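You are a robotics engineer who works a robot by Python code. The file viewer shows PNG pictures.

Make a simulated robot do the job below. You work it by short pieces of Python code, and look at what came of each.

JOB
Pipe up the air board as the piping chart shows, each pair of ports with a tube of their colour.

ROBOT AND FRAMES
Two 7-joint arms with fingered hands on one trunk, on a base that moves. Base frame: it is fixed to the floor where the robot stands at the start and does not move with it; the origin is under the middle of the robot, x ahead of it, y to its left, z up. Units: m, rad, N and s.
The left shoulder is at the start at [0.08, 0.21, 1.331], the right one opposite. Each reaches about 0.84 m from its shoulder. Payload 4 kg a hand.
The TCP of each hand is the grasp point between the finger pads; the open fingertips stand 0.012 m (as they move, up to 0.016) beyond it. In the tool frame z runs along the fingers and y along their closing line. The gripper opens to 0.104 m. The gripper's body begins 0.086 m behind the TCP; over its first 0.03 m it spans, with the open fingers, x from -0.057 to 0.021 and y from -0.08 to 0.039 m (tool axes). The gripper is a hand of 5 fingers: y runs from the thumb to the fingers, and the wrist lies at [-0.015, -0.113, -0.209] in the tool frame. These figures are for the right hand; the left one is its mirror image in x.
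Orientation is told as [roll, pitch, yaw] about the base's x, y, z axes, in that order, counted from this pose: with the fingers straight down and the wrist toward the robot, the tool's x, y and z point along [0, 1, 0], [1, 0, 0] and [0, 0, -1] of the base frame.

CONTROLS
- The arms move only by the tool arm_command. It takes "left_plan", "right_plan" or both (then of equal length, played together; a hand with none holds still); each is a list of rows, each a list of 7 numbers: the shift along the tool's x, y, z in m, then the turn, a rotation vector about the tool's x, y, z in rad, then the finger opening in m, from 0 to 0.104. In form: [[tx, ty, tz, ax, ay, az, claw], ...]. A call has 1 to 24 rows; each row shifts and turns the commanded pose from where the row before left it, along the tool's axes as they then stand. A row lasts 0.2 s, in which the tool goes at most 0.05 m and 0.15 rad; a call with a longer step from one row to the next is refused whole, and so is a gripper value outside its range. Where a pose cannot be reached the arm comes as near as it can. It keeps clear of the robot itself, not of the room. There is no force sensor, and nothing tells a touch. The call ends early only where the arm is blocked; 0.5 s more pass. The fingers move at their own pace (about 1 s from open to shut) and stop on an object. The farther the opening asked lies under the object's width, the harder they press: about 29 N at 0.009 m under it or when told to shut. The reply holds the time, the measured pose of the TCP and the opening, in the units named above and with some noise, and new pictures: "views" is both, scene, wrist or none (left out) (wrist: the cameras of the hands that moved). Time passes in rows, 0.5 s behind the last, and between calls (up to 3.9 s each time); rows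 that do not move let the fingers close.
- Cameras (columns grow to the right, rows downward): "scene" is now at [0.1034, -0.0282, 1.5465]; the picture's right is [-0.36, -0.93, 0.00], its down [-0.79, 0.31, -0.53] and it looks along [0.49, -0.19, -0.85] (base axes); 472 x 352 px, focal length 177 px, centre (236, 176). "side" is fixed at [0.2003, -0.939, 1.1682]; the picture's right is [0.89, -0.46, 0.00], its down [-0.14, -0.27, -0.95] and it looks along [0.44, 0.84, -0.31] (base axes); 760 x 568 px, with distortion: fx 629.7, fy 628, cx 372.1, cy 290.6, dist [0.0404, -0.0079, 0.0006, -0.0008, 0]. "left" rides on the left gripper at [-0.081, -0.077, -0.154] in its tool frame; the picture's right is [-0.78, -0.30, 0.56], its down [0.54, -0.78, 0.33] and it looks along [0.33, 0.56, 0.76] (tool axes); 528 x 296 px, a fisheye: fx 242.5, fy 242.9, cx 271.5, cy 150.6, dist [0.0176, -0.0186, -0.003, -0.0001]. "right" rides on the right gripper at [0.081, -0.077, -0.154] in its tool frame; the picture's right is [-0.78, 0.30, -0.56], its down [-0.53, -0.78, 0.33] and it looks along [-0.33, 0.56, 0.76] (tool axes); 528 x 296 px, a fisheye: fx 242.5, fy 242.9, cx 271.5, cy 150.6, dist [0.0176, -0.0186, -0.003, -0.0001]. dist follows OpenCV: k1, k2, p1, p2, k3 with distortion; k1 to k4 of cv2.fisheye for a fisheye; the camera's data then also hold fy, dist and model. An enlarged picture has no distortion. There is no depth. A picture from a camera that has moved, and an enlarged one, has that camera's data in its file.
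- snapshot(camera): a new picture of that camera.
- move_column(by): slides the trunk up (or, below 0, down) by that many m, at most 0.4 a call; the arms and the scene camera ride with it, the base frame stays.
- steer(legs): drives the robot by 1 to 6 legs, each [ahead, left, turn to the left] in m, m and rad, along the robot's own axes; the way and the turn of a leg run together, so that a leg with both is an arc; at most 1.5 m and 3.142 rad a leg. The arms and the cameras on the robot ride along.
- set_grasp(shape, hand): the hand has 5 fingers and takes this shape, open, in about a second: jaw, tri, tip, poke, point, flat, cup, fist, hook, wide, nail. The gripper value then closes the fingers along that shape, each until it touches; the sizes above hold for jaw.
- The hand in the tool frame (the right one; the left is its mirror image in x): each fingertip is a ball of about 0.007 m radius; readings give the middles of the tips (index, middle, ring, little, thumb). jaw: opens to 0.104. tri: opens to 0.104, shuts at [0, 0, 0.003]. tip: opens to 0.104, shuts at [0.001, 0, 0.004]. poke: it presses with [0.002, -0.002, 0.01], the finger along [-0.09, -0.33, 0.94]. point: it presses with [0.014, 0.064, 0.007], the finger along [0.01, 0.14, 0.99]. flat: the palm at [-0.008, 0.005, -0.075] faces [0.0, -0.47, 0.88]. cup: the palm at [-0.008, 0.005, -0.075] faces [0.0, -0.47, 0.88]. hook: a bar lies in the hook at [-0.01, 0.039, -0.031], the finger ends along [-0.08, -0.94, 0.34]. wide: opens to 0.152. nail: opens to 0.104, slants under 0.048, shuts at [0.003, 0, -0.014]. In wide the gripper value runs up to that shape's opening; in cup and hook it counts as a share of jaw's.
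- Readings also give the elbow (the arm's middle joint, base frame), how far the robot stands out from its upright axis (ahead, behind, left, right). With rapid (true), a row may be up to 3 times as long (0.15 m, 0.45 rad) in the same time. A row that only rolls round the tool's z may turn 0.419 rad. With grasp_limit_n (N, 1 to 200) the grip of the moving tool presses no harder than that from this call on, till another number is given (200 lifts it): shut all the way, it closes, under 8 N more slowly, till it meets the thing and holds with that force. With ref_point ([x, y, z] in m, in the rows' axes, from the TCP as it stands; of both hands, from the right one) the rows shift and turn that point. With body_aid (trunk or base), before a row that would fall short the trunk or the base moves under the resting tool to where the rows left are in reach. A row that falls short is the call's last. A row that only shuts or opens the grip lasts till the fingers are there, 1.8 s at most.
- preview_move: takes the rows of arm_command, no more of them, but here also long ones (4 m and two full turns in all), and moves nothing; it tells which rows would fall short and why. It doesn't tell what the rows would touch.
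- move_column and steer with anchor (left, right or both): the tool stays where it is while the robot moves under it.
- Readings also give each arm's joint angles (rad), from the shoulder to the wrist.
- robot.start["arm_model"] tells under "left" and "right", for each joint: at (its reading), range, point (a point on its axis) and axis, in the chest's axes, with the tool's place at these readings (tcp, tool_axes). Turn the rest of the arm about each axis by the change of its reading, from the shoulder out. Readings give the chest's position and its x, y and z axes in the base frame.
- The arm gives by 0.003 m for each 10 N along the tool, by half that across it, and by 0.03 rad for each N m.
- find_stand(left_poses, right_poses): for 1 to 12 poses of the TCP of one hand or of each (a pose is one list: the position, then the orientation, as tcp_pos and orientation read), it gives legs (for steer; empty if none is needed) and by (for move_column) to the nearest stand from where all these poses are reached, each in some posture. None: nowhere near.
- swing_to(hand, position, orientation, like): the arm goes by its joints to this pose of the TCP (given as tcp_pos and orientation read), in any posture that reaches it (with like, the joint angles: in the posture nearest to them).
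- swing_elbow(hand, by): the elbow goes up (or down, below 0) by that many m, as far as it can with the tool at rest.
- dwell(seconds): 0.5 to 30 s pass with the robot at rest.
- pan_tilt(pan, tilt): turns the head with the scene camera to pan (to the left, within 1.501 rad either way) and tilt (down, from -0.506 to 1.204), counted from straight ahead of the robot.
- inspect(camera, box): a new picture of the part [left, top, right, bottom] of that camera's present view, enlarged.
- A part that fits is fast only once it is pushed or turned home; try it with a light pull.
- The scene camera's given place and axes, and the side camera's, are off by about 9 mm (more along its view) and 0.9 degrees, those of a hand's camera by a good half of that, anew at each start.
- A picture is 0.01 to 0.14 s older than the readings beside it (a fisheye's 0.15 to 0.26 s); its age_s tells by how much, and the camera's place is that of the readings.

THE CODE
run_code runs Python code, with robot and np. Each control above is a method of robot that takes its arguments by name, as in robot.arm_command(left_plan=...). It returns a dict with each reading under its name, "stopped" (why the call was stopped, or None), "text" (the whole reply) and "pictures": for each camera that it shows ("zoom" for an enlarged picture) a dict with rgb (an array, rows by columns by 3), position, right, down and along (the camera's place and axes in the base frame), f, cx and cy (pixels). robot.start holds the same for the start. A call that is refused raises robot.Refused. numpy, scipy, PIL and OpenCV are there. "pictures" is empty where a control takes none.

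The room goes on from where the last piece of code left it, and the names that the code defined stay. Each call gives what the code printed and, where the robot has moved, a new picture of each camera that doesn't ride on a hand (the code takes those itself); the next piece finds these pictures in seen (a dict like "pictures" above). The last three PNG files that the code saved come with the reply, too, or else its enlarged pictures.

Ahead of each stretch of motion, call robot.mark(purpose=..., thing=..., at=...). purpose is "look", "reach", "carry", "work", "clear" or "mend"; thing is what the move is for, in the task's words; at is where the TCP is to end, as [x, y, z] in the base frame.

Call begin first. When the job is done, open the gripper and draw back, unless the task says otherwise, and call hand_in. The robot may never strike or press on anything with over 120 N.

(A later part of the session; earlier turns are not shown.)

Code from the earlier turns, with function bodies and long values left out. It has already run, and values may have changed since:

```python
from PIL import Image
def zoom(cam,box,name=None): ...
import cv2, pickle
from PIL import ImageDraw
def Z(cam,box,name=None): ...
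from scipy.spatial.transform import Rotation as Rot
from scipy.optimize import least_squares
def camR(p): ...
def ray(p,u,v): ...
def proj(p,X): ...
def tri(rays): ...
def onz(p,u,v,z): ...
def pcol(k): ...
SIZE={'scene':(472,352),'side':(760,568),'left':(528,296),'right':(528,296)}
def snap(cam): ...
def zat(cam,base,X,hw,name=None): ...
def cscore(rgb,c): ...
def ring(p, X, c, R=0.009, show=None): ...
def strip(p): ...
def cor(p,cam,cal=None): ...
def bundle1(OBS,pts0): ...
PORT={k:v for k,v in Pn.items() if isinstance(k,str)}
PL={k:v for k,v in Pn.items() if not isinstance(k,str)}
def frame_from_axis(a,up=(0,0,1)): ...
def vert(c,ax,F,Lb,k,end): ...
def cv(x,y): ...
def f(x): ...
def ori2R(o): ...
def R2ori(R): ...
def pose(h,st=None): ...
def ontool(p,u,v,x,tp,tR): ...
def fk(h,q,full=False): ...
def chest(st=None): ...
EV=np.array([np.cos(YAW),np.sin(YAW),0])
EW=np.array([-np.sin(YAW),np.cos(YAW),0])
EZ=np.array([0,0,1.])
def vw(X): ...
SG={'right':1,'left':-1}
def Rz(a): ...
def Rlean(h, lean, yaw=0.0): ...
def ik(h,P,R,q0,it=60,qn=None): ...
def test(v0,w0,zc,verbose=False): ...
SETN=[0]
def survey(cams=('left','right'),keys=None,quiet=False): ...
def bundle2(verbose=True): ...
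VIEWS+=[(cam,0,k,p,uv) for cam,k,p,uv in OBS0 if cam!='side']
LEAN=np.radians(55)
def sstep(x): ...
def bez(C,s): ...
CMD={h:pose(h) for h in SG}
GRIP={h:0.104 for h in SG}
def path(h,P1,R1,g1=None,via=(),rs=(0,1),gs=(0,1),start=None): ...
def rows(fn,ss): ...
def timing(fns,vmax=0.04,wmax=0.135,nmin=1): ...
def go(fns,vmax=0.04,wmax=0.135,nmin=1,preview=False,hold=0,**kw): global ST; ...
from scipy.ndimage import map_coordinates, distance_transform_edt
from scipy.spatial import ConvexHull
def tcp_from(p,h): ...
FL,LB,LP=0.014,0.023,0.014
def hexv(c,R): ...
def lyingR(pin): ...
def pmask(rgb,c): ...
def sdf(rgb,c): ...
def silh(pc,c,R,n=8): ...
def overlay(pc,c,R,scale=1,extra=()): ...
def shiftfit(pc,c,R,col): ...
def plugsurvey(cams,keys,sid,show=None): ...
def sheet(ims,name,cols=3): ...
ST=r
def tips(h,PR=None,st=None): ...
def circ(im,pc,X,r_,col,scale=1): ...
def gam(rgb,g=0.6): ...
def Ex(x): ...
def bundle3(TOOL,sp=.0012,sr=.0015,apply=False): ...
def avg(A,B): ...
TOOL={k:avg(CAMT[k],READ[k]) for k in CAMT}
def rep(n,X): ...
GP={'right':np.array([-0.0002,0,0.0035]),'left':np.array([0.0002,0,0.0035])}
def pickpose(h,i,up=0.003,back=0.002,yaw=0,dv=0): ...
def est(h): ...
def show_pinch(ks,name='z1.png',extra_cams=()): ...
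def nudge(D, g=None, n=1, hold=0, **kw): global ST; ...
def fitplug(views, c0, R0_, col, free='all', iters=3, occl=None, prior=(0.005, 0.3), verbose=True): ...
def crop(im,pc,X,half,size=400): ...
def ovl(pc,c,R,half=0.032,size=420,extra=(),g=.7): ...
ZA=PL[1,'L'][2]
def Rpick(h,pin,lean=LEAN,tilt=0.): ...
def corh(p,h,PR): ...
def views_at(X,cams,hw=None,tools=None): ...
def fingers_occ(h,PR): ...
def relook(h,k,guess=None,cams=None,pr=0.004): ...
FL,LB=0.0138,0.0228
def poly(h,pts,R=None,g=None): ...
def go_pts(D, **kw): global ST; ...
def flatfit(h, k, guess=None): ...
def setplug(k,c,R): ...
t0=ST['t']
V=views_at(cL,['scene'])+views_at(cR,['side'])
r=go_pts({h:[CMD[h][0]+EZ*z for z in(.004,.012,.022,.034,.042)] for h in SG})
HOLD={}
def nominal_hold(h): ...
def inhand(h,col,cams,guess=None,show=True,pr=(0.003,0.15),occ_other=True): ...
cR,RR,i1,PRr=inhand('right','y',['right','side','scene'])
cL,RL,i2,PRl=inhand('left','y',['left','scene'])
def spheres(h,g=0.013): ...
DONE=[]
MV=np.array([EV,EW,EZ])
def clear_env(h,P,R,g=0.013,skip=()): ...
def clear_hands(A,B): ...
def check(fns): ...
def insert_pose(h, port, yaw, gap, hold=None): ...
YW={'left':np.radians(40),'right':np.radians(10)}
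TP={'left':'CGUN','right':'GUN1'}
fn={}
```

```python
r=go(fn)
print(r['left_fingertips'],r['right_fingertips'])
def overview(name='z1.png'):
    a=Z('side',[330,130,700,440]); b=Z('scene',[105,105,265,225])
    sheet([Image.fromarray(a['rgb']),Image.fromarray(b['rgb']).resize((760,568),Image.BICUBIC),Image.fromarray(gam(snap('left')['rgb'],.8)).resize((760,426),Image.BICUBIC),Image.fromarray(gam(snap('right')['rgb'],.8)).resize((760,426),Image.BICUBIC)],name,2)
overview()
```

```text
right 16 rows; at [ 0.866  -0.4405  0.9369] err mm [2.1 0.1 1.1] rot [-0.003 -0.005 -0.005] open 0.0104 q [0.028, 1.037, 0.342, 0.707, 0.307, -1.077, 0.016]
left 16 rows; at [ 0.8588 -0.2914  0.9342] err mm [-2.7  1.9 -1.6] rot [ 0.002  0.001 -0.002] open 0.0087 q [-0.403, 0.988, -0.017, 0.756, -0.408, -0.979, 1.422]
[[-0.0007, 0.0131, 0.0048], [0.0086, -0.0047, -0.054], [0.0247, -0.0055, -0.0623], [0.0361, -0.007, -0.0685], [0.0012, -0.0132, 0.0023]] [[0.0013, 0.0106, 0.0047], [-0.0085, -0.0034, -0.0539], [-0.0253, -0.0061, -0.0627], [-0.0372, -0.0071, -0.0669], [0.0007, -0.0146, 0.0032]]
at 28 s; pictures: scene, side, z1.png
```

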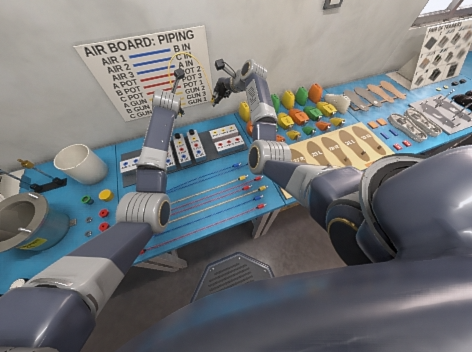

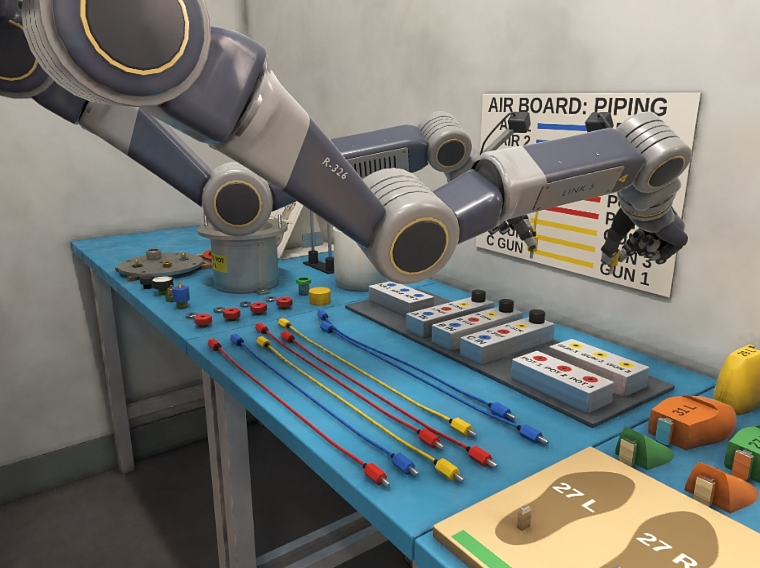

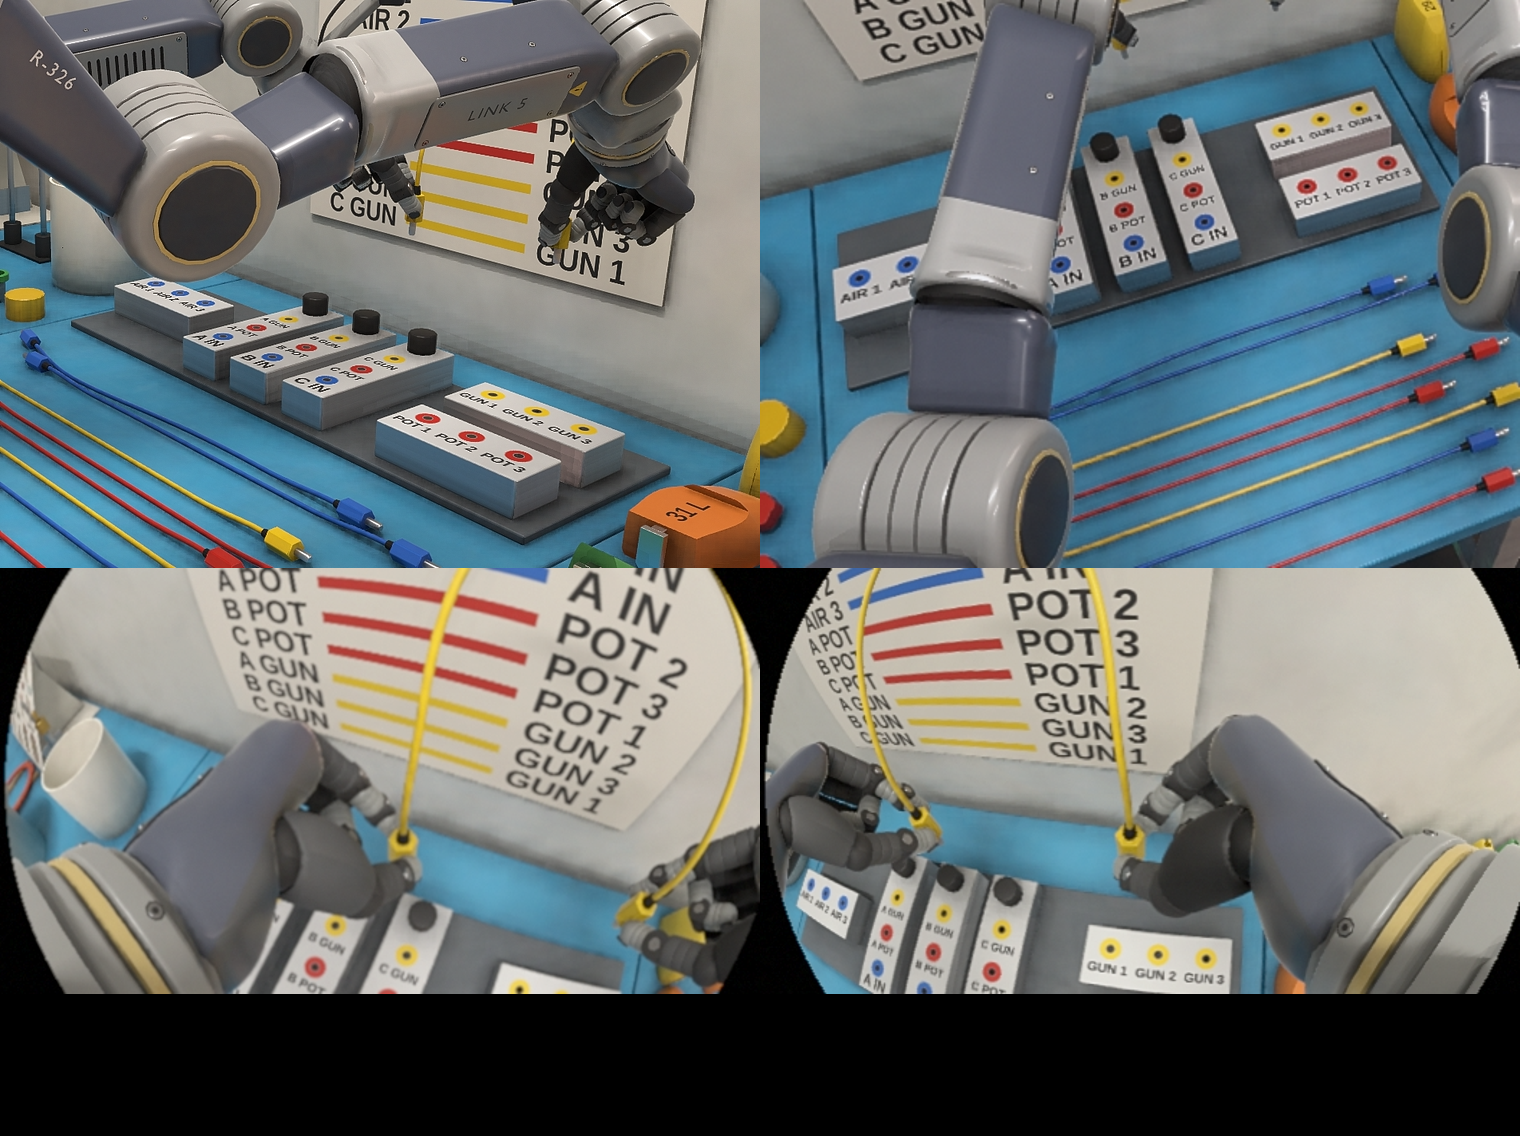

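```python
def prep(v,col,c,R,rad=0.019):
    m=pmask(v['rgb'],col); mm=((c-v['position'])@v['along'])/v['f']
    k=max(3,int(0.0052/mm)|1); op=cv2.morphologyEx(m.astype(np.uint8),cv2.MORPH_OPEN,cv2.getStructuringElement(cv2.MORPH_ELLIPSE,(k,k)))
    n,lab=cv2.connectedComponents(op); body=np.zeros_like(m); poly_=np.zeros(m.shape,np.uint8); cv2.fillConvexPoly(poly_,cv2.convexHull(proj(v,hexv(c,R)).astype(np.int32)),1)
    for j in range(1,n):
        a=lab==j
        if (a&(poly_>0)).sum()>0.5*a.sum(): body|=a
    cs,_=cv2.findContours(body.astype(np.uint8),cv2.RETR_EXTERNAL,cv2.CHAIN_APPROX_NONE)
    B=np.concatenate([q[:,0] for q in cs]).astype(float) if cs else np.zeros((0,2)); B=B[::max(1,len(B)//60)]
    v['D']=np.where(m,0.5-distance_transform_edt(m),distance_transform_edt(~m)-0.5); v['B']=B; v['mm']=mm; v['Rc']=camR(v)
    g=cv2.GaussianBlur(np.sqrt(v['rgb'].astype(np.float32)),(0,0),max(0.8,0.0002/mm)); v['gx']=cv2.Sobel(g,cv2.CV_32F,1,0)/8; v['gy']=cv2.Sobel(g,cv2.CV_32F,0,1)/8
def pj(v,X):
    c=(X-v['position'])@v['Rc']; return c[...,:2]/c[...,2:]*v['f']+[v['cx'],v['cy']]
def visible(v,X,S):
    o=v['position']; d=X-o; n=np.linalg.norm(d,axis=1); d=d/n[:,None]; keep=np.ones(len(X),bool)
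    for s_,r_ in S: keep&=~((np.linalg.norm(np.cross(d,s_-o),axis=1)<r_)&(d@(s_-o)<n+0.002))
    return keep
HEXL=lambda:hexv(np.zeros(3),np.eye(3))
def fit2(V,c,R,occ,anchor,prior=(0.003,0.15),sched=(0.0012,0.0005,0.0002),shift_sd=0.0005,extra=None):
    nv=len(V); sh=np.zeros((nv,2)); H=HEXL(); t=((np.arange(7)+.5)/7)[:,None]
    for fs in sched:
        Ls=[];Hs=[]
        S=[(c+R@[0,0,z],r_) for z,r_ in((LB/2+.003,.0035),(LB/2+.008,.0035),(LB/2+.012,.0035),(-LB/2-.002,.0045),(-LB/2-.006,.004),(-LB/2-.011,.003),(-LB/2-.016,.003),(-LB/2-.021,.003))]+list(occ)
        for v in V:
            hv=ConvexHull(pj(v,c+H@R.T)).vertices; L=np.concatenate([H[a]*(1-t)+H[b]*t for a,b in zip(hv,np.roll(hv,-1))])
            Ls.append(L[visible(v,c+L@R.T,S)]); Hs.append(H[hv])
        def f(x):
            cc=c+x[:3]; RR=R@Ex(x[3:6]); r=[]; ro=[]
            for j,(v,L,Hh) in enumerate(zip(V,Ls,Hs)):
                o=(sh[j]+x[6+2*j:8+2*j])/v['mm']
                r.append(map_coordinates(v['D'],(pj(v,cc+L@RR.T)+o)[:,::-1].T,order=1,mode='nearest')*v['mm']/fs)
                Q=pj(v,cc+Hh@RR.T)+o; E=np.roll(Q,-1,0)-Q; N=np.c_[E[:,1],-E[:,0]]/np.maximum(np.linalg.norm(E,axis=1),1e-6)[:,None]
                if len(v['B']): ro.append(np.maximum((v['B']@N.T-(Q*N).sum(1)).max(1),0)*v['mm']/fs)
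            r=np.concatenate(r); f.inl=np.mean(np.abs(r)*fs<.0003); r=np.sign(r)*np.sqrt(np.log1p(r*r)); f.n=len(r)
            ro=np.concatenate(ro) if ro else np.zeros(1); ro=np.sqrt(2*(np.sqrt(1+ro*ro)-1))
            ex=extra(cc,RR,sh+x[6:].reshape(-1,2)) if extra else []
            return np.concatenate([r,ro,(cc-anchor[0])/prior[0],Rot.from_matrix(anchor[1].T@RR).as_rotvec()/[prior[1],prior[1],1.],((sh+x[6:].reshape(-1,2))/np.reshape(shift_sd,(-1,1))).ravel()*2,ex])
        st=np.r_[[1e-4]*3,[5e-3]*3,[1e-4]*(2*nv)]
        s=least_squares(f,np.zeros(6+2*nv),x_scale=st*10,jac=lambda x:np.array([(f(x+e)-f(x-e))/(2*e.sum()) for e in np.diag(st)]).T,max_nfev=12,ftol=1e-3)
        f(s.x); c=c+s.x[:3]; R=R@Ex(s.x[3:6]); sh=sh+s.x[6:].reshape(-1,2)
    return c,R,sh,s.cost/max(f.n,1),f.inl
def hand_occ(h,PR,own=True):
    S=spheres(h); X=PR[0]+S[:,:3]@PR[1].T
    return (fingers_occ(h,PR) if own else [])+[(x,r_) for i,(x,r_) in enumerate(zip(X,S[:,3])) if not(own and (i in(0,1,6,7) or i>=30))]
def shifted(v,s): q=dict(v); q['cx']=v['cx']+s[0]/v['mm']; q['cy']=v['cy']+s[1]/v['mm']; return q
def hold_report(h,c,Rp,PR,txt=''):
    P,R=PR; HOLD[h]=(R.T@(c-P),R.T@Rp); a=HOLD[h][1][:,2]
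    print(h,txt,'centre',np.round(HOLD[h][0]*1000,1),'tip',np.round((HOLD[h][0]+a*(LB/2+LP))*1000,1),'pivot %.1f'%np.degrees(np.arctan2(-SG[h]*a[0],a[2])),'skew %.1f'%np.degrees(a[1]),'roll %.0f'%((np.degrees(np.arctan2(HOLD[h][1][1,1],HOLD[h][1][1,0]))+30)%60-30),'| world axis',np.round(vw(Rp[:,2]),3))
def inhand(h,col,cams,guess=None,tools=None):
    tools=tools or {k:est(k)[0] for k in SG}; PR=tools[h]; P,R=PR; g=guess or HOLD.get(h) or nominal_hold(h); c0,Rp=P+R@g[0],R@g[1]
    V=views_at(c0,cams,tools=tools); occ=hand_occ(h,PR); best=None
    for v in V: prep(v,col,c0,Rp)
    sd=np.array([0.0002 if v['cam']==h else 0.0008 for v in V])
    for roll,pv in((0,0),(.35,0),(-.35,0),(0,.12),(0,-.12)):
        o=fit2(V,c0,Ex(R[:,1]*pv)@Rp@Ex([0,0,roll]),occ,(c0,Rp),shift_sd=sd)
        if best is None or o[3]<best[3]: best=o
    c,Rp,sh,cost,q=best; hold_report(h,c,Rp,PR,'q %.2f'%q); print('  view shifts mm',np.round(sh*1000,1).tolist())
    return c,Rp,[ovl(shifted(v,s),c,Rp,size=380) for v,s in zip(V,sh)],PR
import time; t=time.time()
cR,RR,i1,PRr=inhand('right','y',['right','left','side','scene']); cL,RL,i2,PRl=inhand('left','y',['left','right','side','scene'],nominal_hold('left')); sheet(i1+i2,'z1.png',4); print(time.time()-t)
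```

```text
right q 0.89 centre [ 2.  -1.8  3.2] tip [-13.1  -4.1  23.5] pivot 36.4 skew -5.4 roll -17 | world axis [-0.091 -0.012 -0.996]
  view shifts mm [[-0.1, 0.1], [0.1, -0.8], [0.6, 0.5], [0.2, -0.8]]
left q 0.73 centre [ 0.1 -0.7  4.7] tip [15.6 -1.9 24.8] pivot 37.6 skew -2.8 roll 13 | world axis [-0.066  0.005 -0.998]
  view shifts mm [[-0.0, -0.0], [1.2, 0.7], [-0.1, -1.9], [0.2, 1.0]]
32.13396239280701
at 28 s; pictures: z1.png
```

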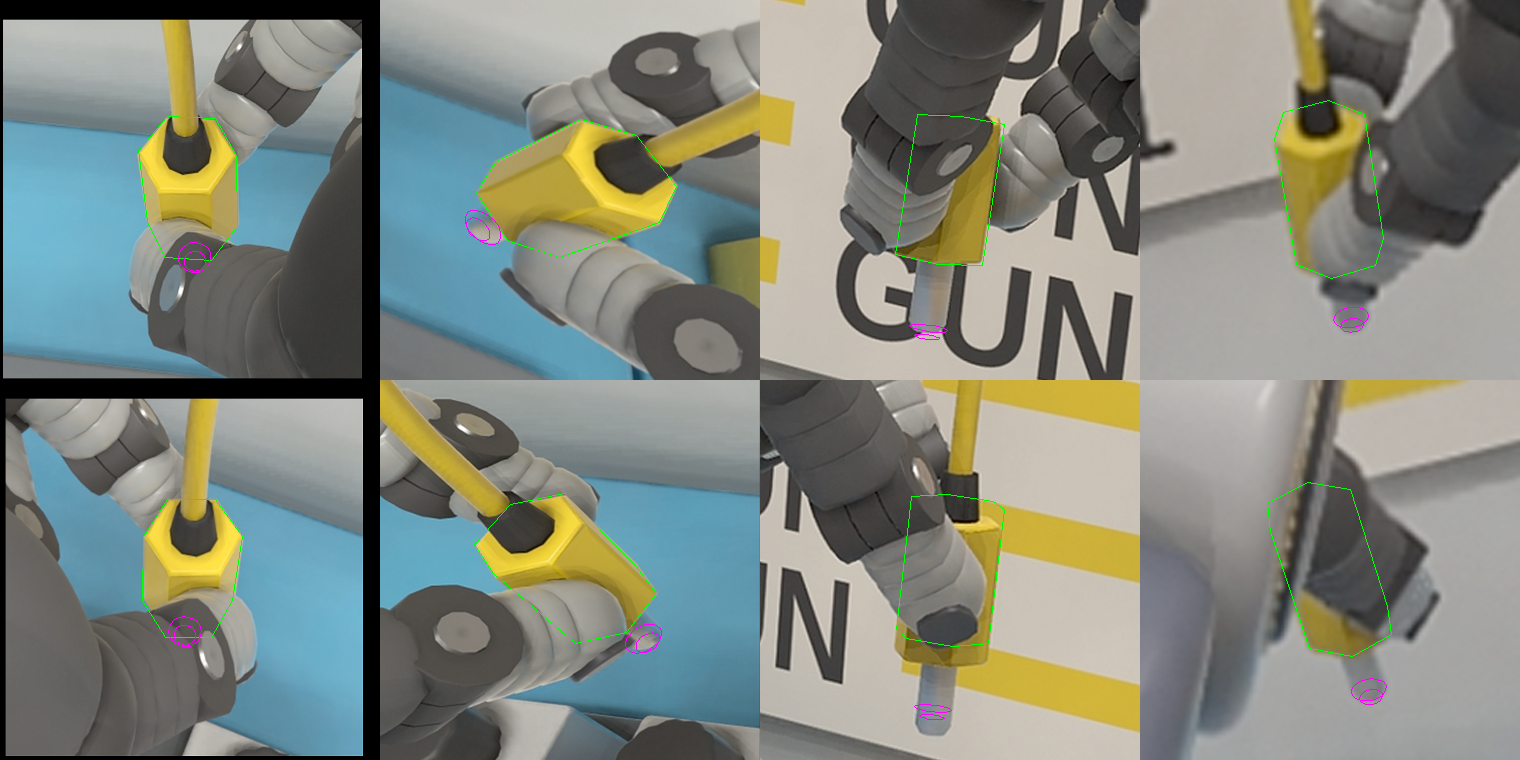

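```python
CMD['left']=PRl; CMD['right']=PRr
fn={}
for h in SG:
    P,R=insert_pose(h,TP[h],YW[h],0.007); fn[h]=path(h,P,R,via=[P+EZ*0.05],rs=(0,.7))
check(fn); r=go(fn,vmax=0.03,hold=1)
def ringfix(v,cam,X,tools,maxn=4,skip=()):
    # mean pixel offset (as metres at X's depth) of the port rings near X in this camera
    b=cor(snap(cam),cam); ks=sorted([k for k in PORT if k not in DONE and k not in skip],key=lambda k:np.linalg.norm(PORT[k]-X)); res=[]
    for k in ks[:8]:
        c=(PORT[k]-b['position'])@camR(b)
        if c[2]<0.3*np.linalg.norm(c): continue
        u,w=proj(b,PORT[k])
        if not(6<u<SIZE[cam][0]-6 and 6<w<SIZE[cam][1]-6): continue
        p=zat(cam,b,PORT[k],{'side':62,'scene':38}.get(cam,max(26,int(242*0.028/np.linalg.norm(c)))))
        pc=corh(p,cam,tools[cam]) if cam in SG else cor(p,cam); rr=ring(pc,PORT[k],pcol(k),R=0.0095)
        if rr is not None and 0.88<rr[1]<1.15:
            res.append((k,(rr[0]-proj(pc,PORT[k]))/p['f']*c[2])); VIEWS.append((cam,SETN[0],k,strip(p),rr[0]))
            if len(res)>=maxn: break
    return res
def newset():
    SETN[0]+=1; tools={k:est(k)[0] for k in SG}
    for k in SG: TOOL[SETN[0],k]=tools[k]
    return tools
tools=newset()
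for cam in SIZE:
    print(cam,[(k,np.round(e*1000,1).tolist()) for k,e in ringfix(None,cam,PORT['CGUN']/2+PORT['GUN1']/2,tools,8)])
cR,RR,i1,PRr=inhand('right','y',['right','left','side','scene'],tools=tools); cL,RL,i2,PRl=inhand('left','y',['left','right','side','scene'],tools=tools); sheet(i1+i2,'z1.png',4)
for c,R,k in((cR,RR,'GUN1'),(cL,RL,'CGUN')): print(k,np.round(vw(c+R[:,2]*(LB/2+LP)-PORT[k])*1000,1))
```

```text
hands apart 0.044 at s=1.00 {'right': '0.0223 GUN s=1.00', 'left': '0.0138 knobC s=1.00'}
right 6 rows; at [ 0.8236 -0.4219  0.8336] err mm [-1.6  0.6 -0.8] rot [-0.004 -0.001  0.   ] open 0.0104 q [-0.042, 0.735, 0.394, 0.836, 0.492, -0.871, -0.187]
left 6 rows; at [ 0.8221 -0.3134  0.8362] err mm [ 0.8 -1.1 -0.4] rot [-0.003 -0.001  0.001] open 0.0087 q [-0.459, 0.792, -0.063, 0.721, -0.592, -0.77, 1.709]
scene [('POT1', [-0.1, -0.1]), ('CIN', [0.1, -0.2]), ('POT2', [0.1, -0.1])]
side [('CGUN', [-0.0, 0.0]), ('GUN1', [0.0, -0.1]), ('CPOT', [0.0, 0.0]), ('GUN2', [-0.1, -0.0]), ('POT1', [0.0, -0.0]), ('CIN', [0.1, -0.0]), ('BGUN', [-0.1, 0.0]), ('POT2', [0.0, -0.0])]
left [('CPOT', [0.3, 0.1])]
right [('CPOT', [-0.7, 0.5]), ('CIN', [-0.8, 0.2])]
right q 0.32 centre [ 2.4 -3.4  2.3] tip [-9.3 -7.  24.5] pivot 27.9 skew -8.0 roll 28 | world axis [-0.02   0.148 -0.989]
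  view shifts mm [[-0.1, 0.1], [-2.7, -0.4], [2.5, 0.9], [0.4, -0.9]]
left q 0.93 centre [ 0.1 -0.2  5.3] tip [14.9 -1.2 26. ] pivot 35.5 skew -2.1 roll 13 | world axis [ 0.032 -0.023 -0.999]
  view shifts mm [[0.0, -0.1], [-0.3, 0.7], [-0.0, 1.1], [0.0, 0.0]]
GUN1 [-4.1  4.9  7.5]
CGUN [ 3.4 -1.9  6.4]
at 30 s; pictures: scene, side, z1.png
```

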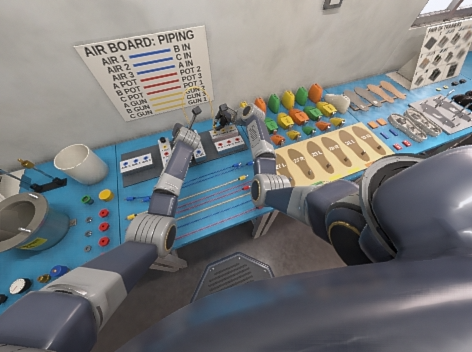

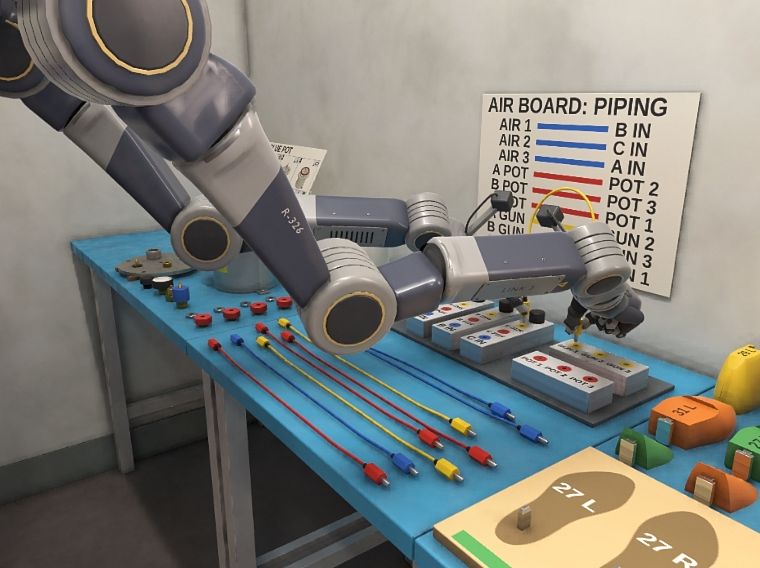

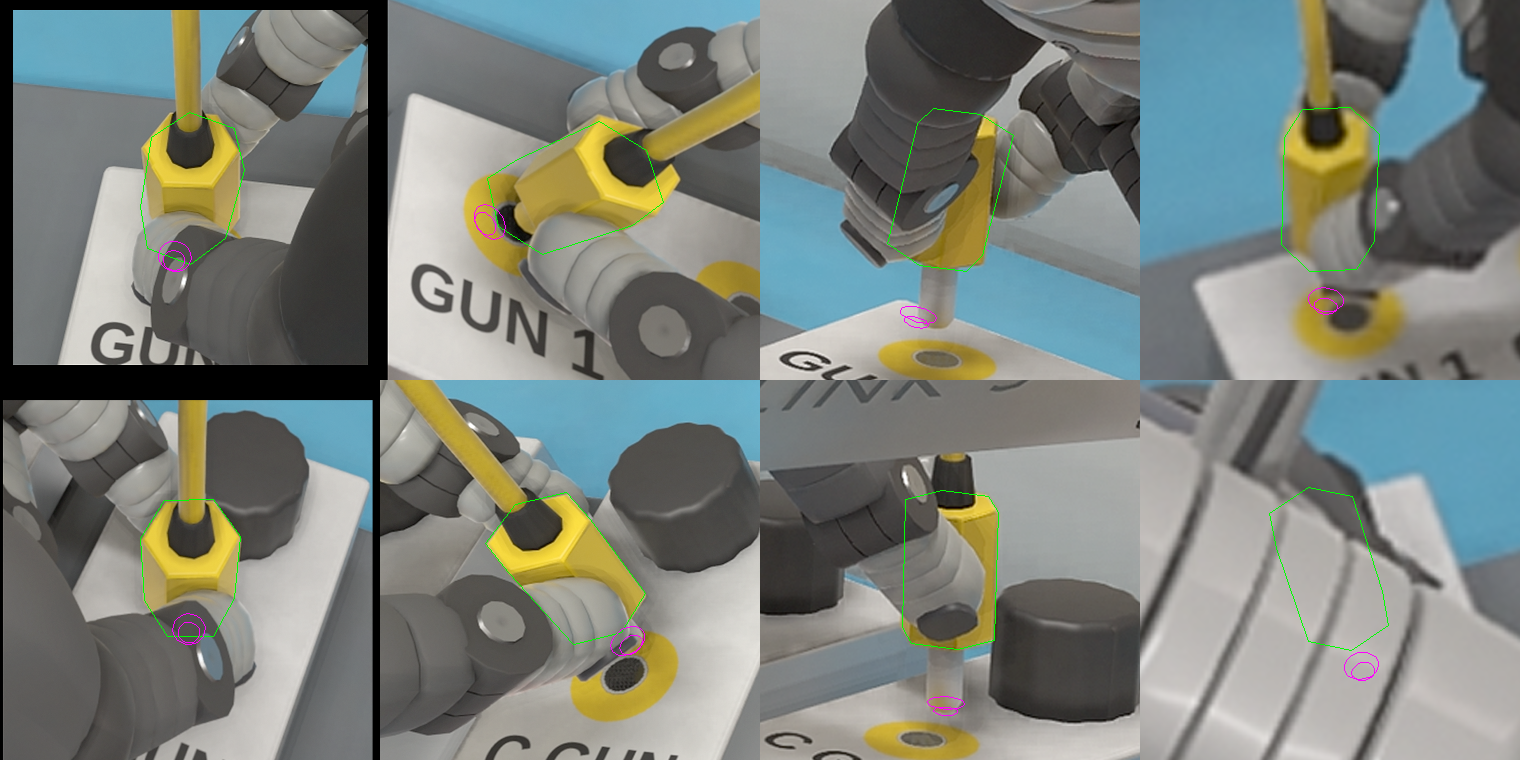

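```python
def prep2(v,col,c,R,margin=0.003):
    prep(v,col,c,R); an=np.linspace(0,2*np.pi,24,endpoint=False); v['ign']=np.zeros(v['D'].shape,np.uint8)
    for k,X in PORT.items():
        if pcol(k)!=col or np.linalg.norm(X-c)>0.16 or (X-v['position'])@v['along']<0.03: continue
        pts=X+0.0112*np.c_[np.cos(an),np.sin(an),0*an]
        if k in DONE: pts=np.r_[pts,X+0.009*np.c_[np.cos(an),np.sin(an),0*an]+EZ*0.024]
        cv2.fillConvexPoly(v['ign'],cv2.convexHull(pj(v,pts).astype(np.int32)),1)
    B=v['B']
    if len(B):
        Q=pj(v,hexv(c,R)); Q=Q[ConvexHull(Q).vertices]; E=np.roll(Q,-1,0)-Q; N=np.c_[E[:,1],-E[:,0]]/np.linalg.norm(E,axis=1)[:,None]
        v['B']=B[(v['ign'][B[:,1].astype(int),B[:,0].astype(int)]==0)&((B@N.T-(Q*N).sum(1)).max(1)*v['mm']<margin)]
_vis=visible
def visible(v,X,S):
    keep=_vis(v,X,S)
    if 'ign' in v:
        uv=pj(v,X).astype(int); H,W=v['ign'].shape; ins=(uv[:,0]>0)&(uv[:,0]<W)&(uv[:,1]>0)&(uv[:,1]<H)
        keep&=ins&(v['ign'][np.clip(uv[:,1],0,H-1),np.clip(uv[:,0],0,W-1)]==0)
    return keep
def locate(h,col,port,tools,cams=None,guess=None,starts=((0,0),(.3,0),(-.3,0)),margin=0.003):
    PR=tools[h]; P,R=PR; g=guess or HOLD.get(h) or nominal_hold(h); c0,Rp=P+R@g[0],R@g[1]; V=[];sd=[]
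    for cam in cams or [h,'left' if h=='right' else 'right','side','scene']:
        b=cor(snap(cam),cam); u,w=proj(b,c0)
        if not(8<u<SIZE[cam][0]-8 and 8<w<SIZE[cam][1]-8): continue
        v=views_at(c0+Rp[:,2]*0.008,[cam],tools=tools)[0]; prep2(v,col,c0,Rp,margin)
        if len(v['B'])<6 and cam!=h: v['skip']=True
        if cam=='side': s=0.00015
        else:
            res=ringfix(None,cam,PORT[port],tools,3)
            if res:
                e=np.median([e for _,e in res],0); v['cx']+=e[0]/v['mm']; v['cy']+=e[1]/v['mm']; s=0.0003 if cam in SG else 0.0002; prep2(v,col,c0,Rp,margin)
            else: s=0.0008 if cam in SG else 0.0003
        V.append(v); sd.append(s*2)
    U=[j for j,v in enumerate(V) if not v.get('skip')]; best=None; occ=hand_occ(h,PR)
    for roll,pv in starts:
        o=fit2([V[j] for j in U],c0,Ex(R[:,1]*pv)@Rp@Ex([0,0,roll]),occ,(c0,Rp),shift_sd=np.array(sd)[U],prior=(0.002,0.1))
        if best is None or o[3]<best[3]: best=o
    c,Rp,sh,cost,q=best; hold_report(h,c,Rp,PR,'q %.2f'%q); off=c+Rp[:,2]*(LB/2+LP)-PORT[port]
    print('  ',port,'tip offset mm',np.round(vw(off)*1000,1),'views',[V[j]['cam'] for j in U],'shifts',np.round(sh*1000,1).tolist())
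    S={j:s for j,s in zip(U,sh)}; ims=[]
    for j,v in enumerate(V):
        r_,u,w=crop(None,v,c+Rp[:,2]*0.008,0.03); size=380; s=size/(2*r_); M=np.array([[s,0,size/2-s*u],[0,s,size/2-s*w]])
        qq=dict(v); qq['rgb']=cv2.warpAffine(gam(v['rgb'],.8),M,(size,size),flags=cv2.INTER_CUBIC); qq['f']=v['f']*s; qq['cx']=v['cx']*s+M[0,2]; qq['cy']=v['cy']*s+M[1,2]; qq['mm']=v['mm']/s
        im=overlay(shifted(qq,S.get(j,np.zeros(2))),c,Rp); an=np.linspace(0,2*np.pi,33)
        ImageDraw.Draw(im).line([tuple(x) for x in proj(qq,PORT[port]+0.0098*np.c_[np.cos(an),np.sin(an),0*an])],fill='cyan'); ims.append(im)
    while len(ims)<4: ims.append(Image.new('RGB',(380,380)))
    return c,Rp,ims,off
a=np.array([-np.sin(np.radians(36.4)),np.radians(-5.4),np.cos(np.radians(36.4))]); a/=np.linalg.norm(a); x=np.cross(np.cross(a,[0,1,0]),a); x/=np.linalg.norm(x)
HOLD['right']=(np.array([.002,-.0018,.0032]),np.array([x,np.cross(a,x),a]).T@Ex([0,0,np.radians(17)]))
LOC={h:locate(h,'y',TP[h],tools) for h in SG}; sheet(LOC['right'][2]+LOC['left'][2],'z1.png',4)
```

```text
right q 0.77 centre [ 1.  -0.6  2.8] tip [-13.7  -2.5  23.4] pivot 35.5 skew -4.4 roll -14 | world axis [ 0.021  0.009 -1.   ]
   GUN1 tip offset mm [-0.4  0.   6.2] views ['right', 'left', 'side', 'scene'] shifts [[-0.7, 0.2], [-0.1, 0.0], [0.1, 0.1], [0.1, -0.3]]
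left q 0.93 centre [0.8 0.1 6.2] tip [15.6 -1.1 26.9] pivot 35.6 skew -2.7 roll 13 | world axis [ 0.023 -0.028 -0.999]
   CGUN tip offset mm [ 3.4 -1.9  5.2] views ['left', 'right', 'side'] shifts [[-0.1, -0.5], [0.0, -0.1], [0.0, 0.2]]
at 30 s; pictures: z1.png
```

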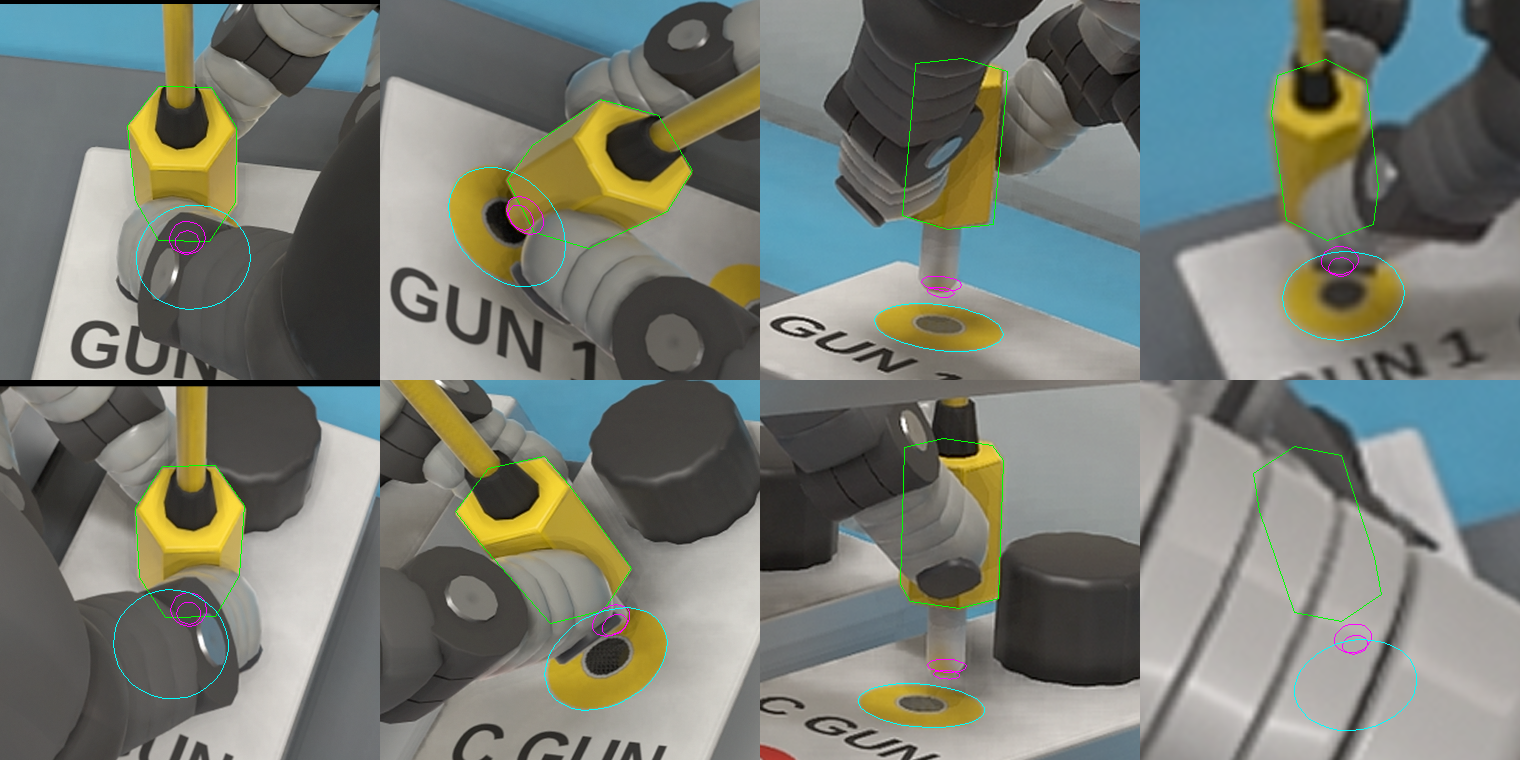

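```python
def align_to(h,c,Rp,PR,port,gap,rot=1.0):
    P,R=PR; a=Rp[:,2]; ax=np.cross(a,-EZ); dR=Ex(ax*rot); tip=c+a*(LB/2+LP)
    return PORT[port]+EZ*gap+dR@(P-tip),dR@R
fn={}
for h in SG:
    CMD[h]=tools[h]; P,R=align_to(h,LOC[h][0],LOC[h][1],tools[h],TP[h],0.002,0.7); fn[h]=path(h,P,R,via=[P+EZ*0.003])
robot.mark(purpose='work',thing='yellow plugs into C GUN and GUN 1',at=[float(a) for a in PORT['GUN1']+EZ*0.015])
r=go(fn,nmin=2,hold=1)
tools=newset(); LOC={h:locate(h,'y',TP[h],tools,starts=((0,0),)) for h in SG}; sheet(LOC['right'][2]+LOC['left'][2],'z1.png',4)
```

```text
right 3 rows; at [ 0.8246 -0.4225  0.83  ] err mm [ 0.6 -1.2  0.4] rot [0.001 0.001 0.   ] open 0.0104 q [-0.04, 0.744, 0.391, 0.815, 0.478, -0.867, -0.18]
left 3 rows; at [ 0.8201 -0.3108  0.8317] err mm [-0.2  1.6 -1.6] rot [ 0.004 -0.002 -0.   ] open 0.0087 q [-0.461, 0.791, -0.065, 0.728, -0.59, -0.794, 1.691]
right q 0.85 centre [ 1.9 -1.4  3.8] tip [-12.7  -3.4  24.5] pivot 35.1 skew -4.5 roll -14 | world axis [ 0.006  0.011 -1.   ]
   GUN1 tip offset mm [-0.1  1.   1.8] views ['right', 'left', 'side', 'scene'] shifts [[-0.5, -0.1], [-0.4, 0.1], [0.1, -0.1], [0.3, 0.0]]
left q 0.94 centre [ 0.7 -0.3  5. ] tip [15.5 -1.2 25.6] pivot 35.6 skew -2.1 roll 14 | world axis [ 0.017  0.002 -1.   ]
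   CGUN tip offset mm [-0.2  1.6  2.5] views ['left', 'right', 'side'] shifts [[-0.1, -0.3], [-0.0, -0.1], [0.0, 0.1]]
at 31 s; pictures: scene, side, z1.png
```

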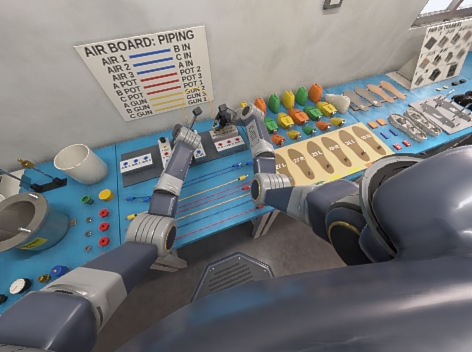

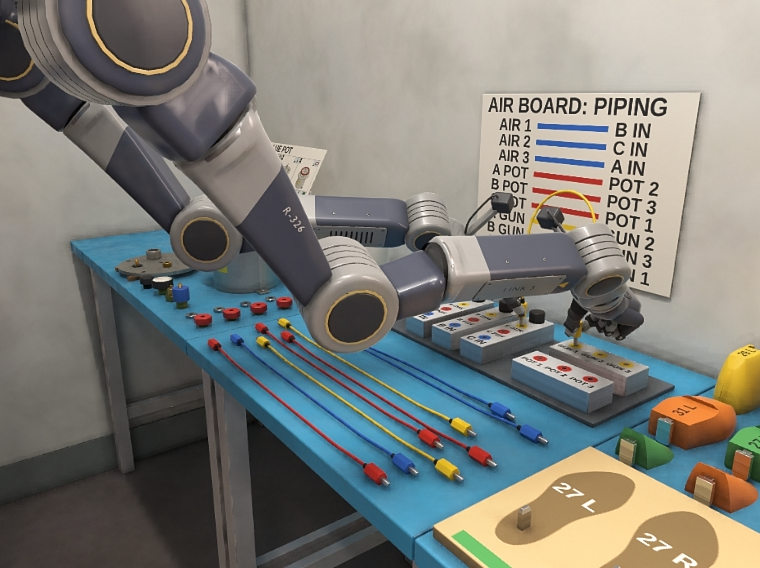

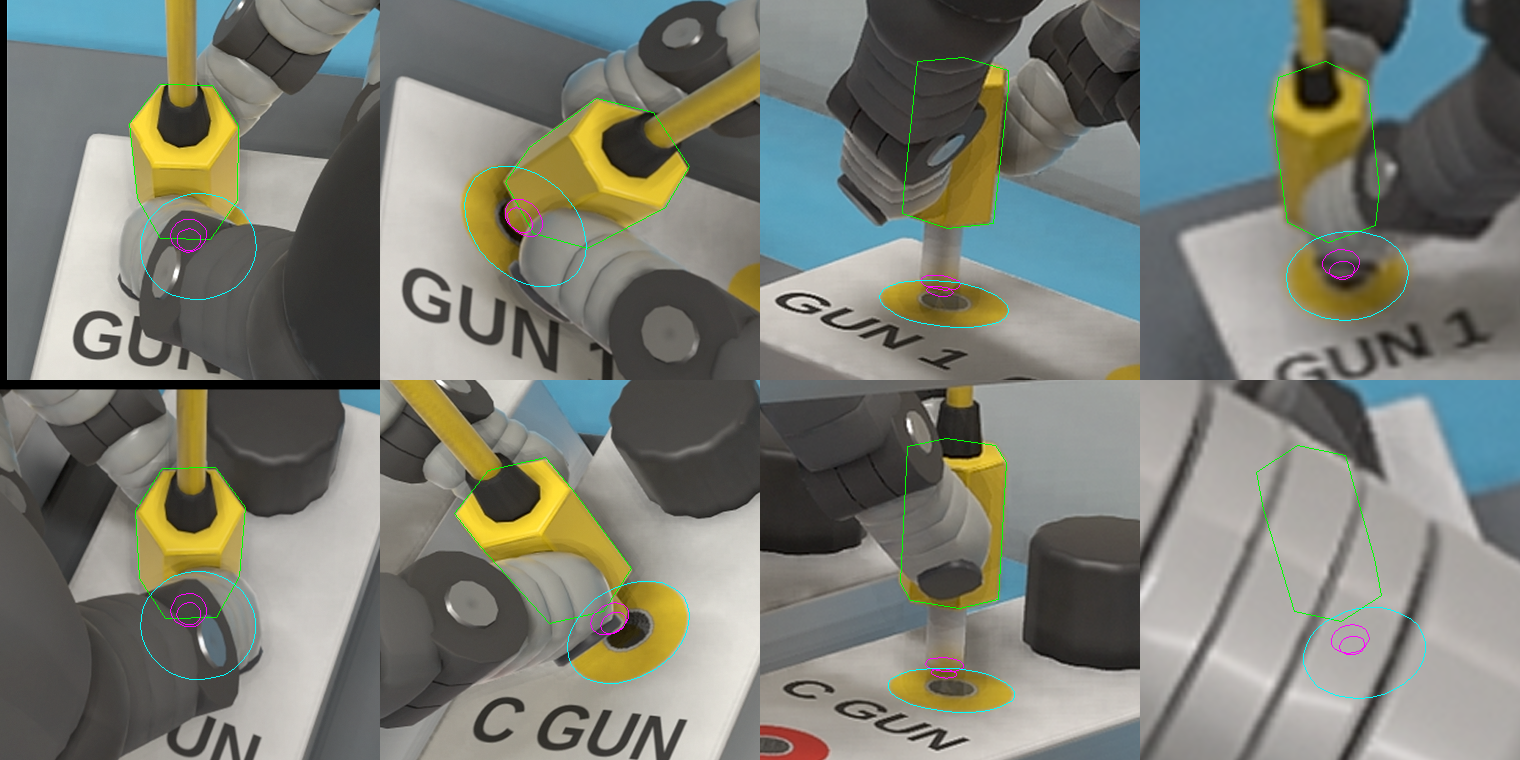

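```python
D={}
for h in SG:
    CMD[h]=tools[h]; off=LOC[h][3]; P=tools[h][0]-off*[1,1,0]*0.9
    D[h]=[P-EZ*(off[2]-0.001),P-EZ*(off[2]+0.0005),P-EZ*(off[2]+0.003),P-EZ*(off[2]+0.007)]
r=go_pts(D); print(r['left_fingertips'],r['right_fingertips'])
tools=newset(); LOC={h:locate(h,'y',TP[h],tools,starts=((0,0),)) for h in SG}; sheet(LOC['right'][2]+LOC['left'][2],'z1.png',4)
```

```text
right at [ 0.8255 -0.424   0.8211] err mm [ 0.9 -1.1  0.2] rot [ 0.001  0.    -0.004] open 0.0105 
left at [ 0.82   -0.3138  0.8265] err mm [-0.7 -1.   3.3] rot [-0.001 -0.004  0.   ] open 0.0089 
[[-0.0007, 0.0134, 0.004], [0.0086, -0.0047, -0.054], [0.0247, -0.0055, -0.0623], [0.0361, -0.007, -0.0685], [-0.0001, -0.0121, 0.0032]] [[0.0013, 0.0106, 0.0047], [-0.0085, -0.0034, -0.0539], [-0.0253, -0.0061, -0.0627], [-0.0372, -0.0071, -0.0669], [0.001, -0.0139, 0.0028]]
right q 0.79 centre [ 3.4 -1.8  1.9] tip [-10.6  -4.4  23. ] pivot 33.6 skew -5.8 roll -19 | world axis [-0.009  0.041 -0.999]
   GUN1 tip offset mm [ 0.1  0.4 -4.2] views ['right', 'left', 'side', 'scene'] shifts [[-0.8, 0.1], [1.4, -1.1], [0.0, 0.1], [0.2, -0.2]]
left q 0.92 centre [ 0.8 -0.7  4.8] tip [15.4 -1.6 25.5] pivot 35.1 skew -2.2 roll 17 | world axis [ 0.024 -0.008 -1.   ]
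   CGUN tip offset mm [-0.4 -0.7 -4. ] views ['left', 'right', 'side'] shifts [[0.6, -2.0], [-0.3, -0.1], [0.1, 0.1]]
at 34 s; pictures: scene, side, z1.png
```

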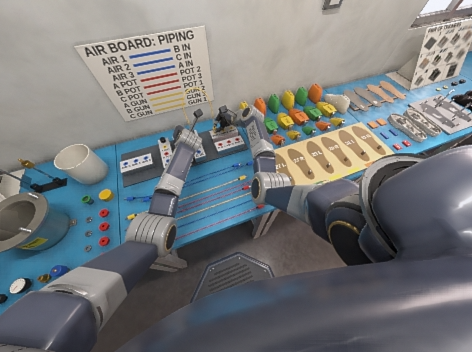

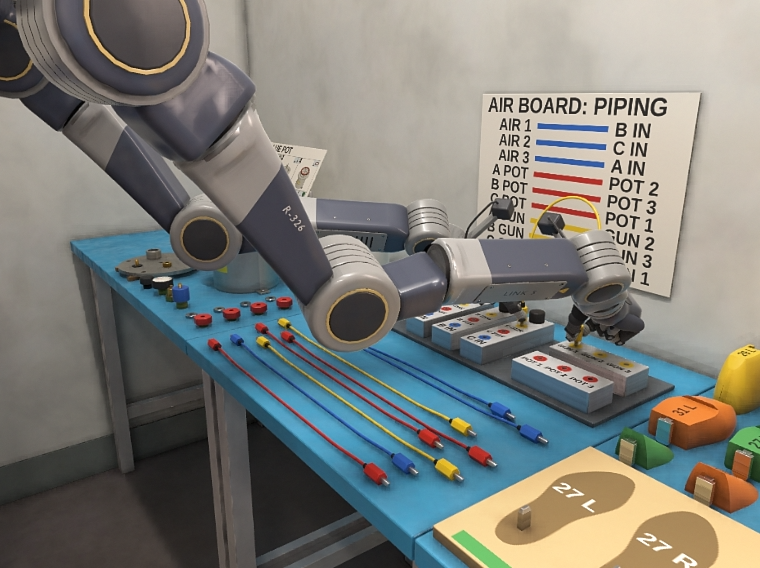

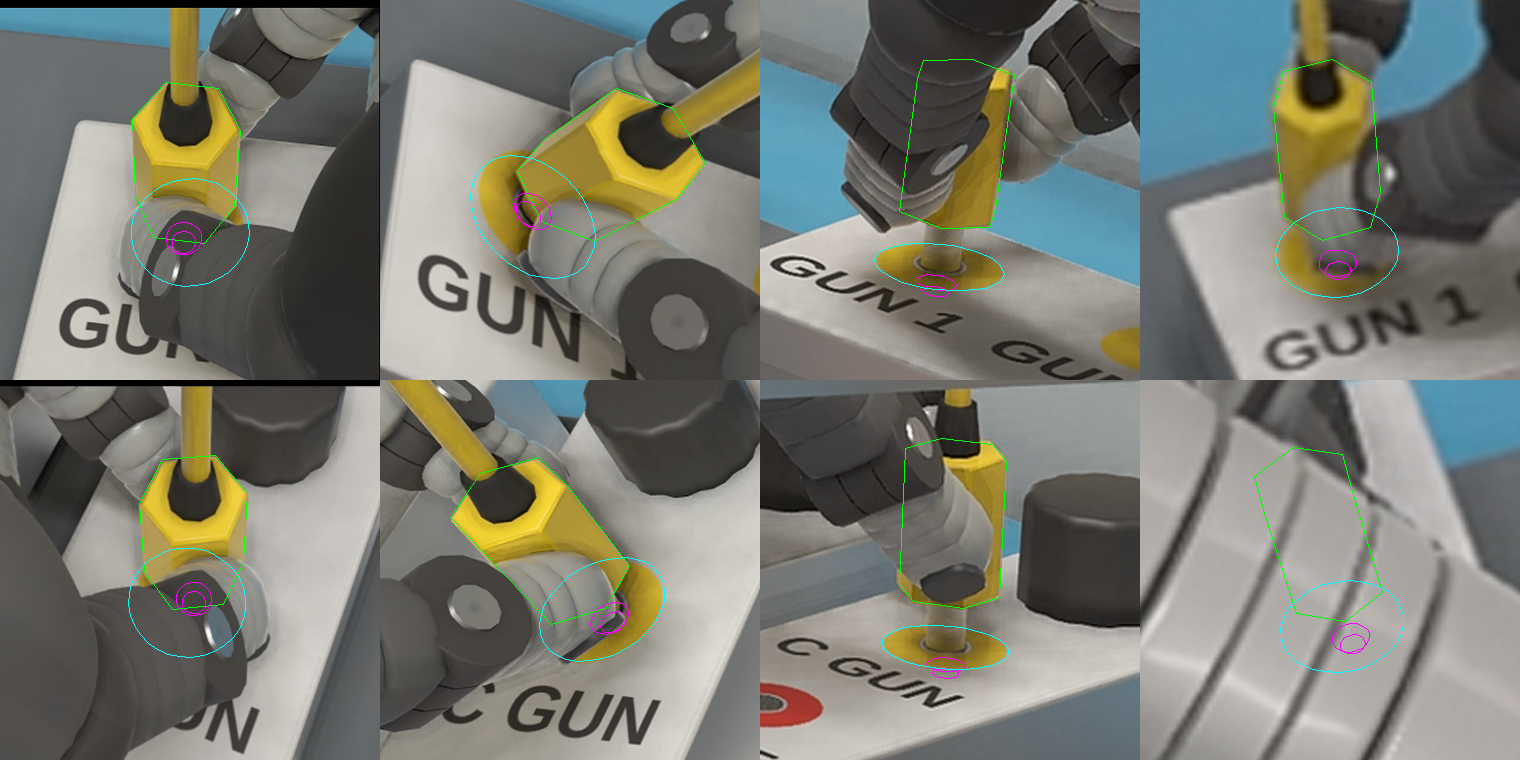

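```python
z0={h:tools[h][0][2] for h in SG}
r=go_pts({h:[CMD[h][0]-EZ*z for z in(0,.002,.0045,.007,.009)] for h in SG},grasp_limit_n=11); print(r['left_fingertips'],r['right_fingertips'])
def sideshot(ports,size=500,half=0.03):
    ims=[]
    for k in ports:
        v=views_at(PORT[k]+EZ*0.012,['side'])[0]; r_,u,w=crop(None,v,PORT[k]+EZ*0.012,half); s=size/(2*r_); M=np.array([[s,0,size/2-s*u],[0,s,size/2-s*w]])
        q=dict(v); q['rgb']=cv2.warpAffine(gam(v['rgb'],.8),M,(size,size),flags=cv2.INTER_CUBIC); q['f']=v['f']*s; q['cx']=v['cx']*s+M[0,2]; q['cy']=v['cy']*s+M[1,2]
        im=Image.fromarray(q['rgb']); d=ImageDraw.Draw(im); rt=np.cross(PORT[k]-v['position'],EZ); rt/=np.linalg.norm(rt); tw=np.cross(rt,EZ)
        for z in(0,.005,.01,.015,.02,.025,.03):
            d.line([tuple(x) for x in proj(q,[PORT[k]+EZ*z+rt*0.012,PORT[k]+EZ*z+rt*0.016])],fill='lime'); d.text(tuple(proj(q,PORT[k]+EZ*z+rt*0.017)-[0,5]),str(int(z*1000)),fill='lime')
        ims.append(im)
    return ims
tools=newset(); LOC={h:locate(h,'y',TP[h],tools,starts=((0,0),),margin=0.005) for h in SG}; sheet(LOC['right'][2]+LOC['left'][2],'z1.png',4)
```

```text
right at [ 0.8254 -0.4232  0.8171] err mm [ 0.9 -0.3  5.2] rot [ 0.003 -0.004 -0.003] open 0.0093 
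left at [ 0.8202 -0.3132  0.8209] err mm [-0.5 -0.5  6.7] rot [-0.004 -0.008 -0.001] open 0.01 
[[-0.0009, 0.0123, 0.0039], [0.0088, -0.0014, -0.0597], [0.0245, -0.0059, -0.0643], [0.037, -0.0061, -0.0701], [-0.0013, -0.0118, 0.0029]] [[0.001, 0.0106, 0.0036], [-0.0076, -0.0017, -0.0596], [-0.0248, -0.0041, -0.0655], [-0.0372, -0.0061, -0.0708], [0.0009, -0.0132, 0.0021]]
right q 0.88 centre [ 3.3 -1.3  0.3] tip [-10.6  -4.2  21.3] pivot 33.4 skew -6.6 roll -22 | world axis [-0.02   0.048 -0.999]
   GUN1 tip offset mm [-0.5  0.2 -6.9] views ['right', 'left', 'scene'] shifts [[-0.3, -0.1], [0.2, -0.4], [0.2, 0.0]]
left q 0.90 centre [-0.9 -0.1  3.7] tip [14.4 -2.3 23.9] pivot 37.1 skew -4.9 roll 20 | world axis [-0.03  -0.014 -0.999]
   CGUN tip offset mm [-0.8 -0.9 -7.8] views ['left', 'right', 'side'] shifts [[0.3, -0.6], [-0.1, -0.3], [-0.0, 0.1]]
at 35 s; pictures: scene, side, z1.png
```

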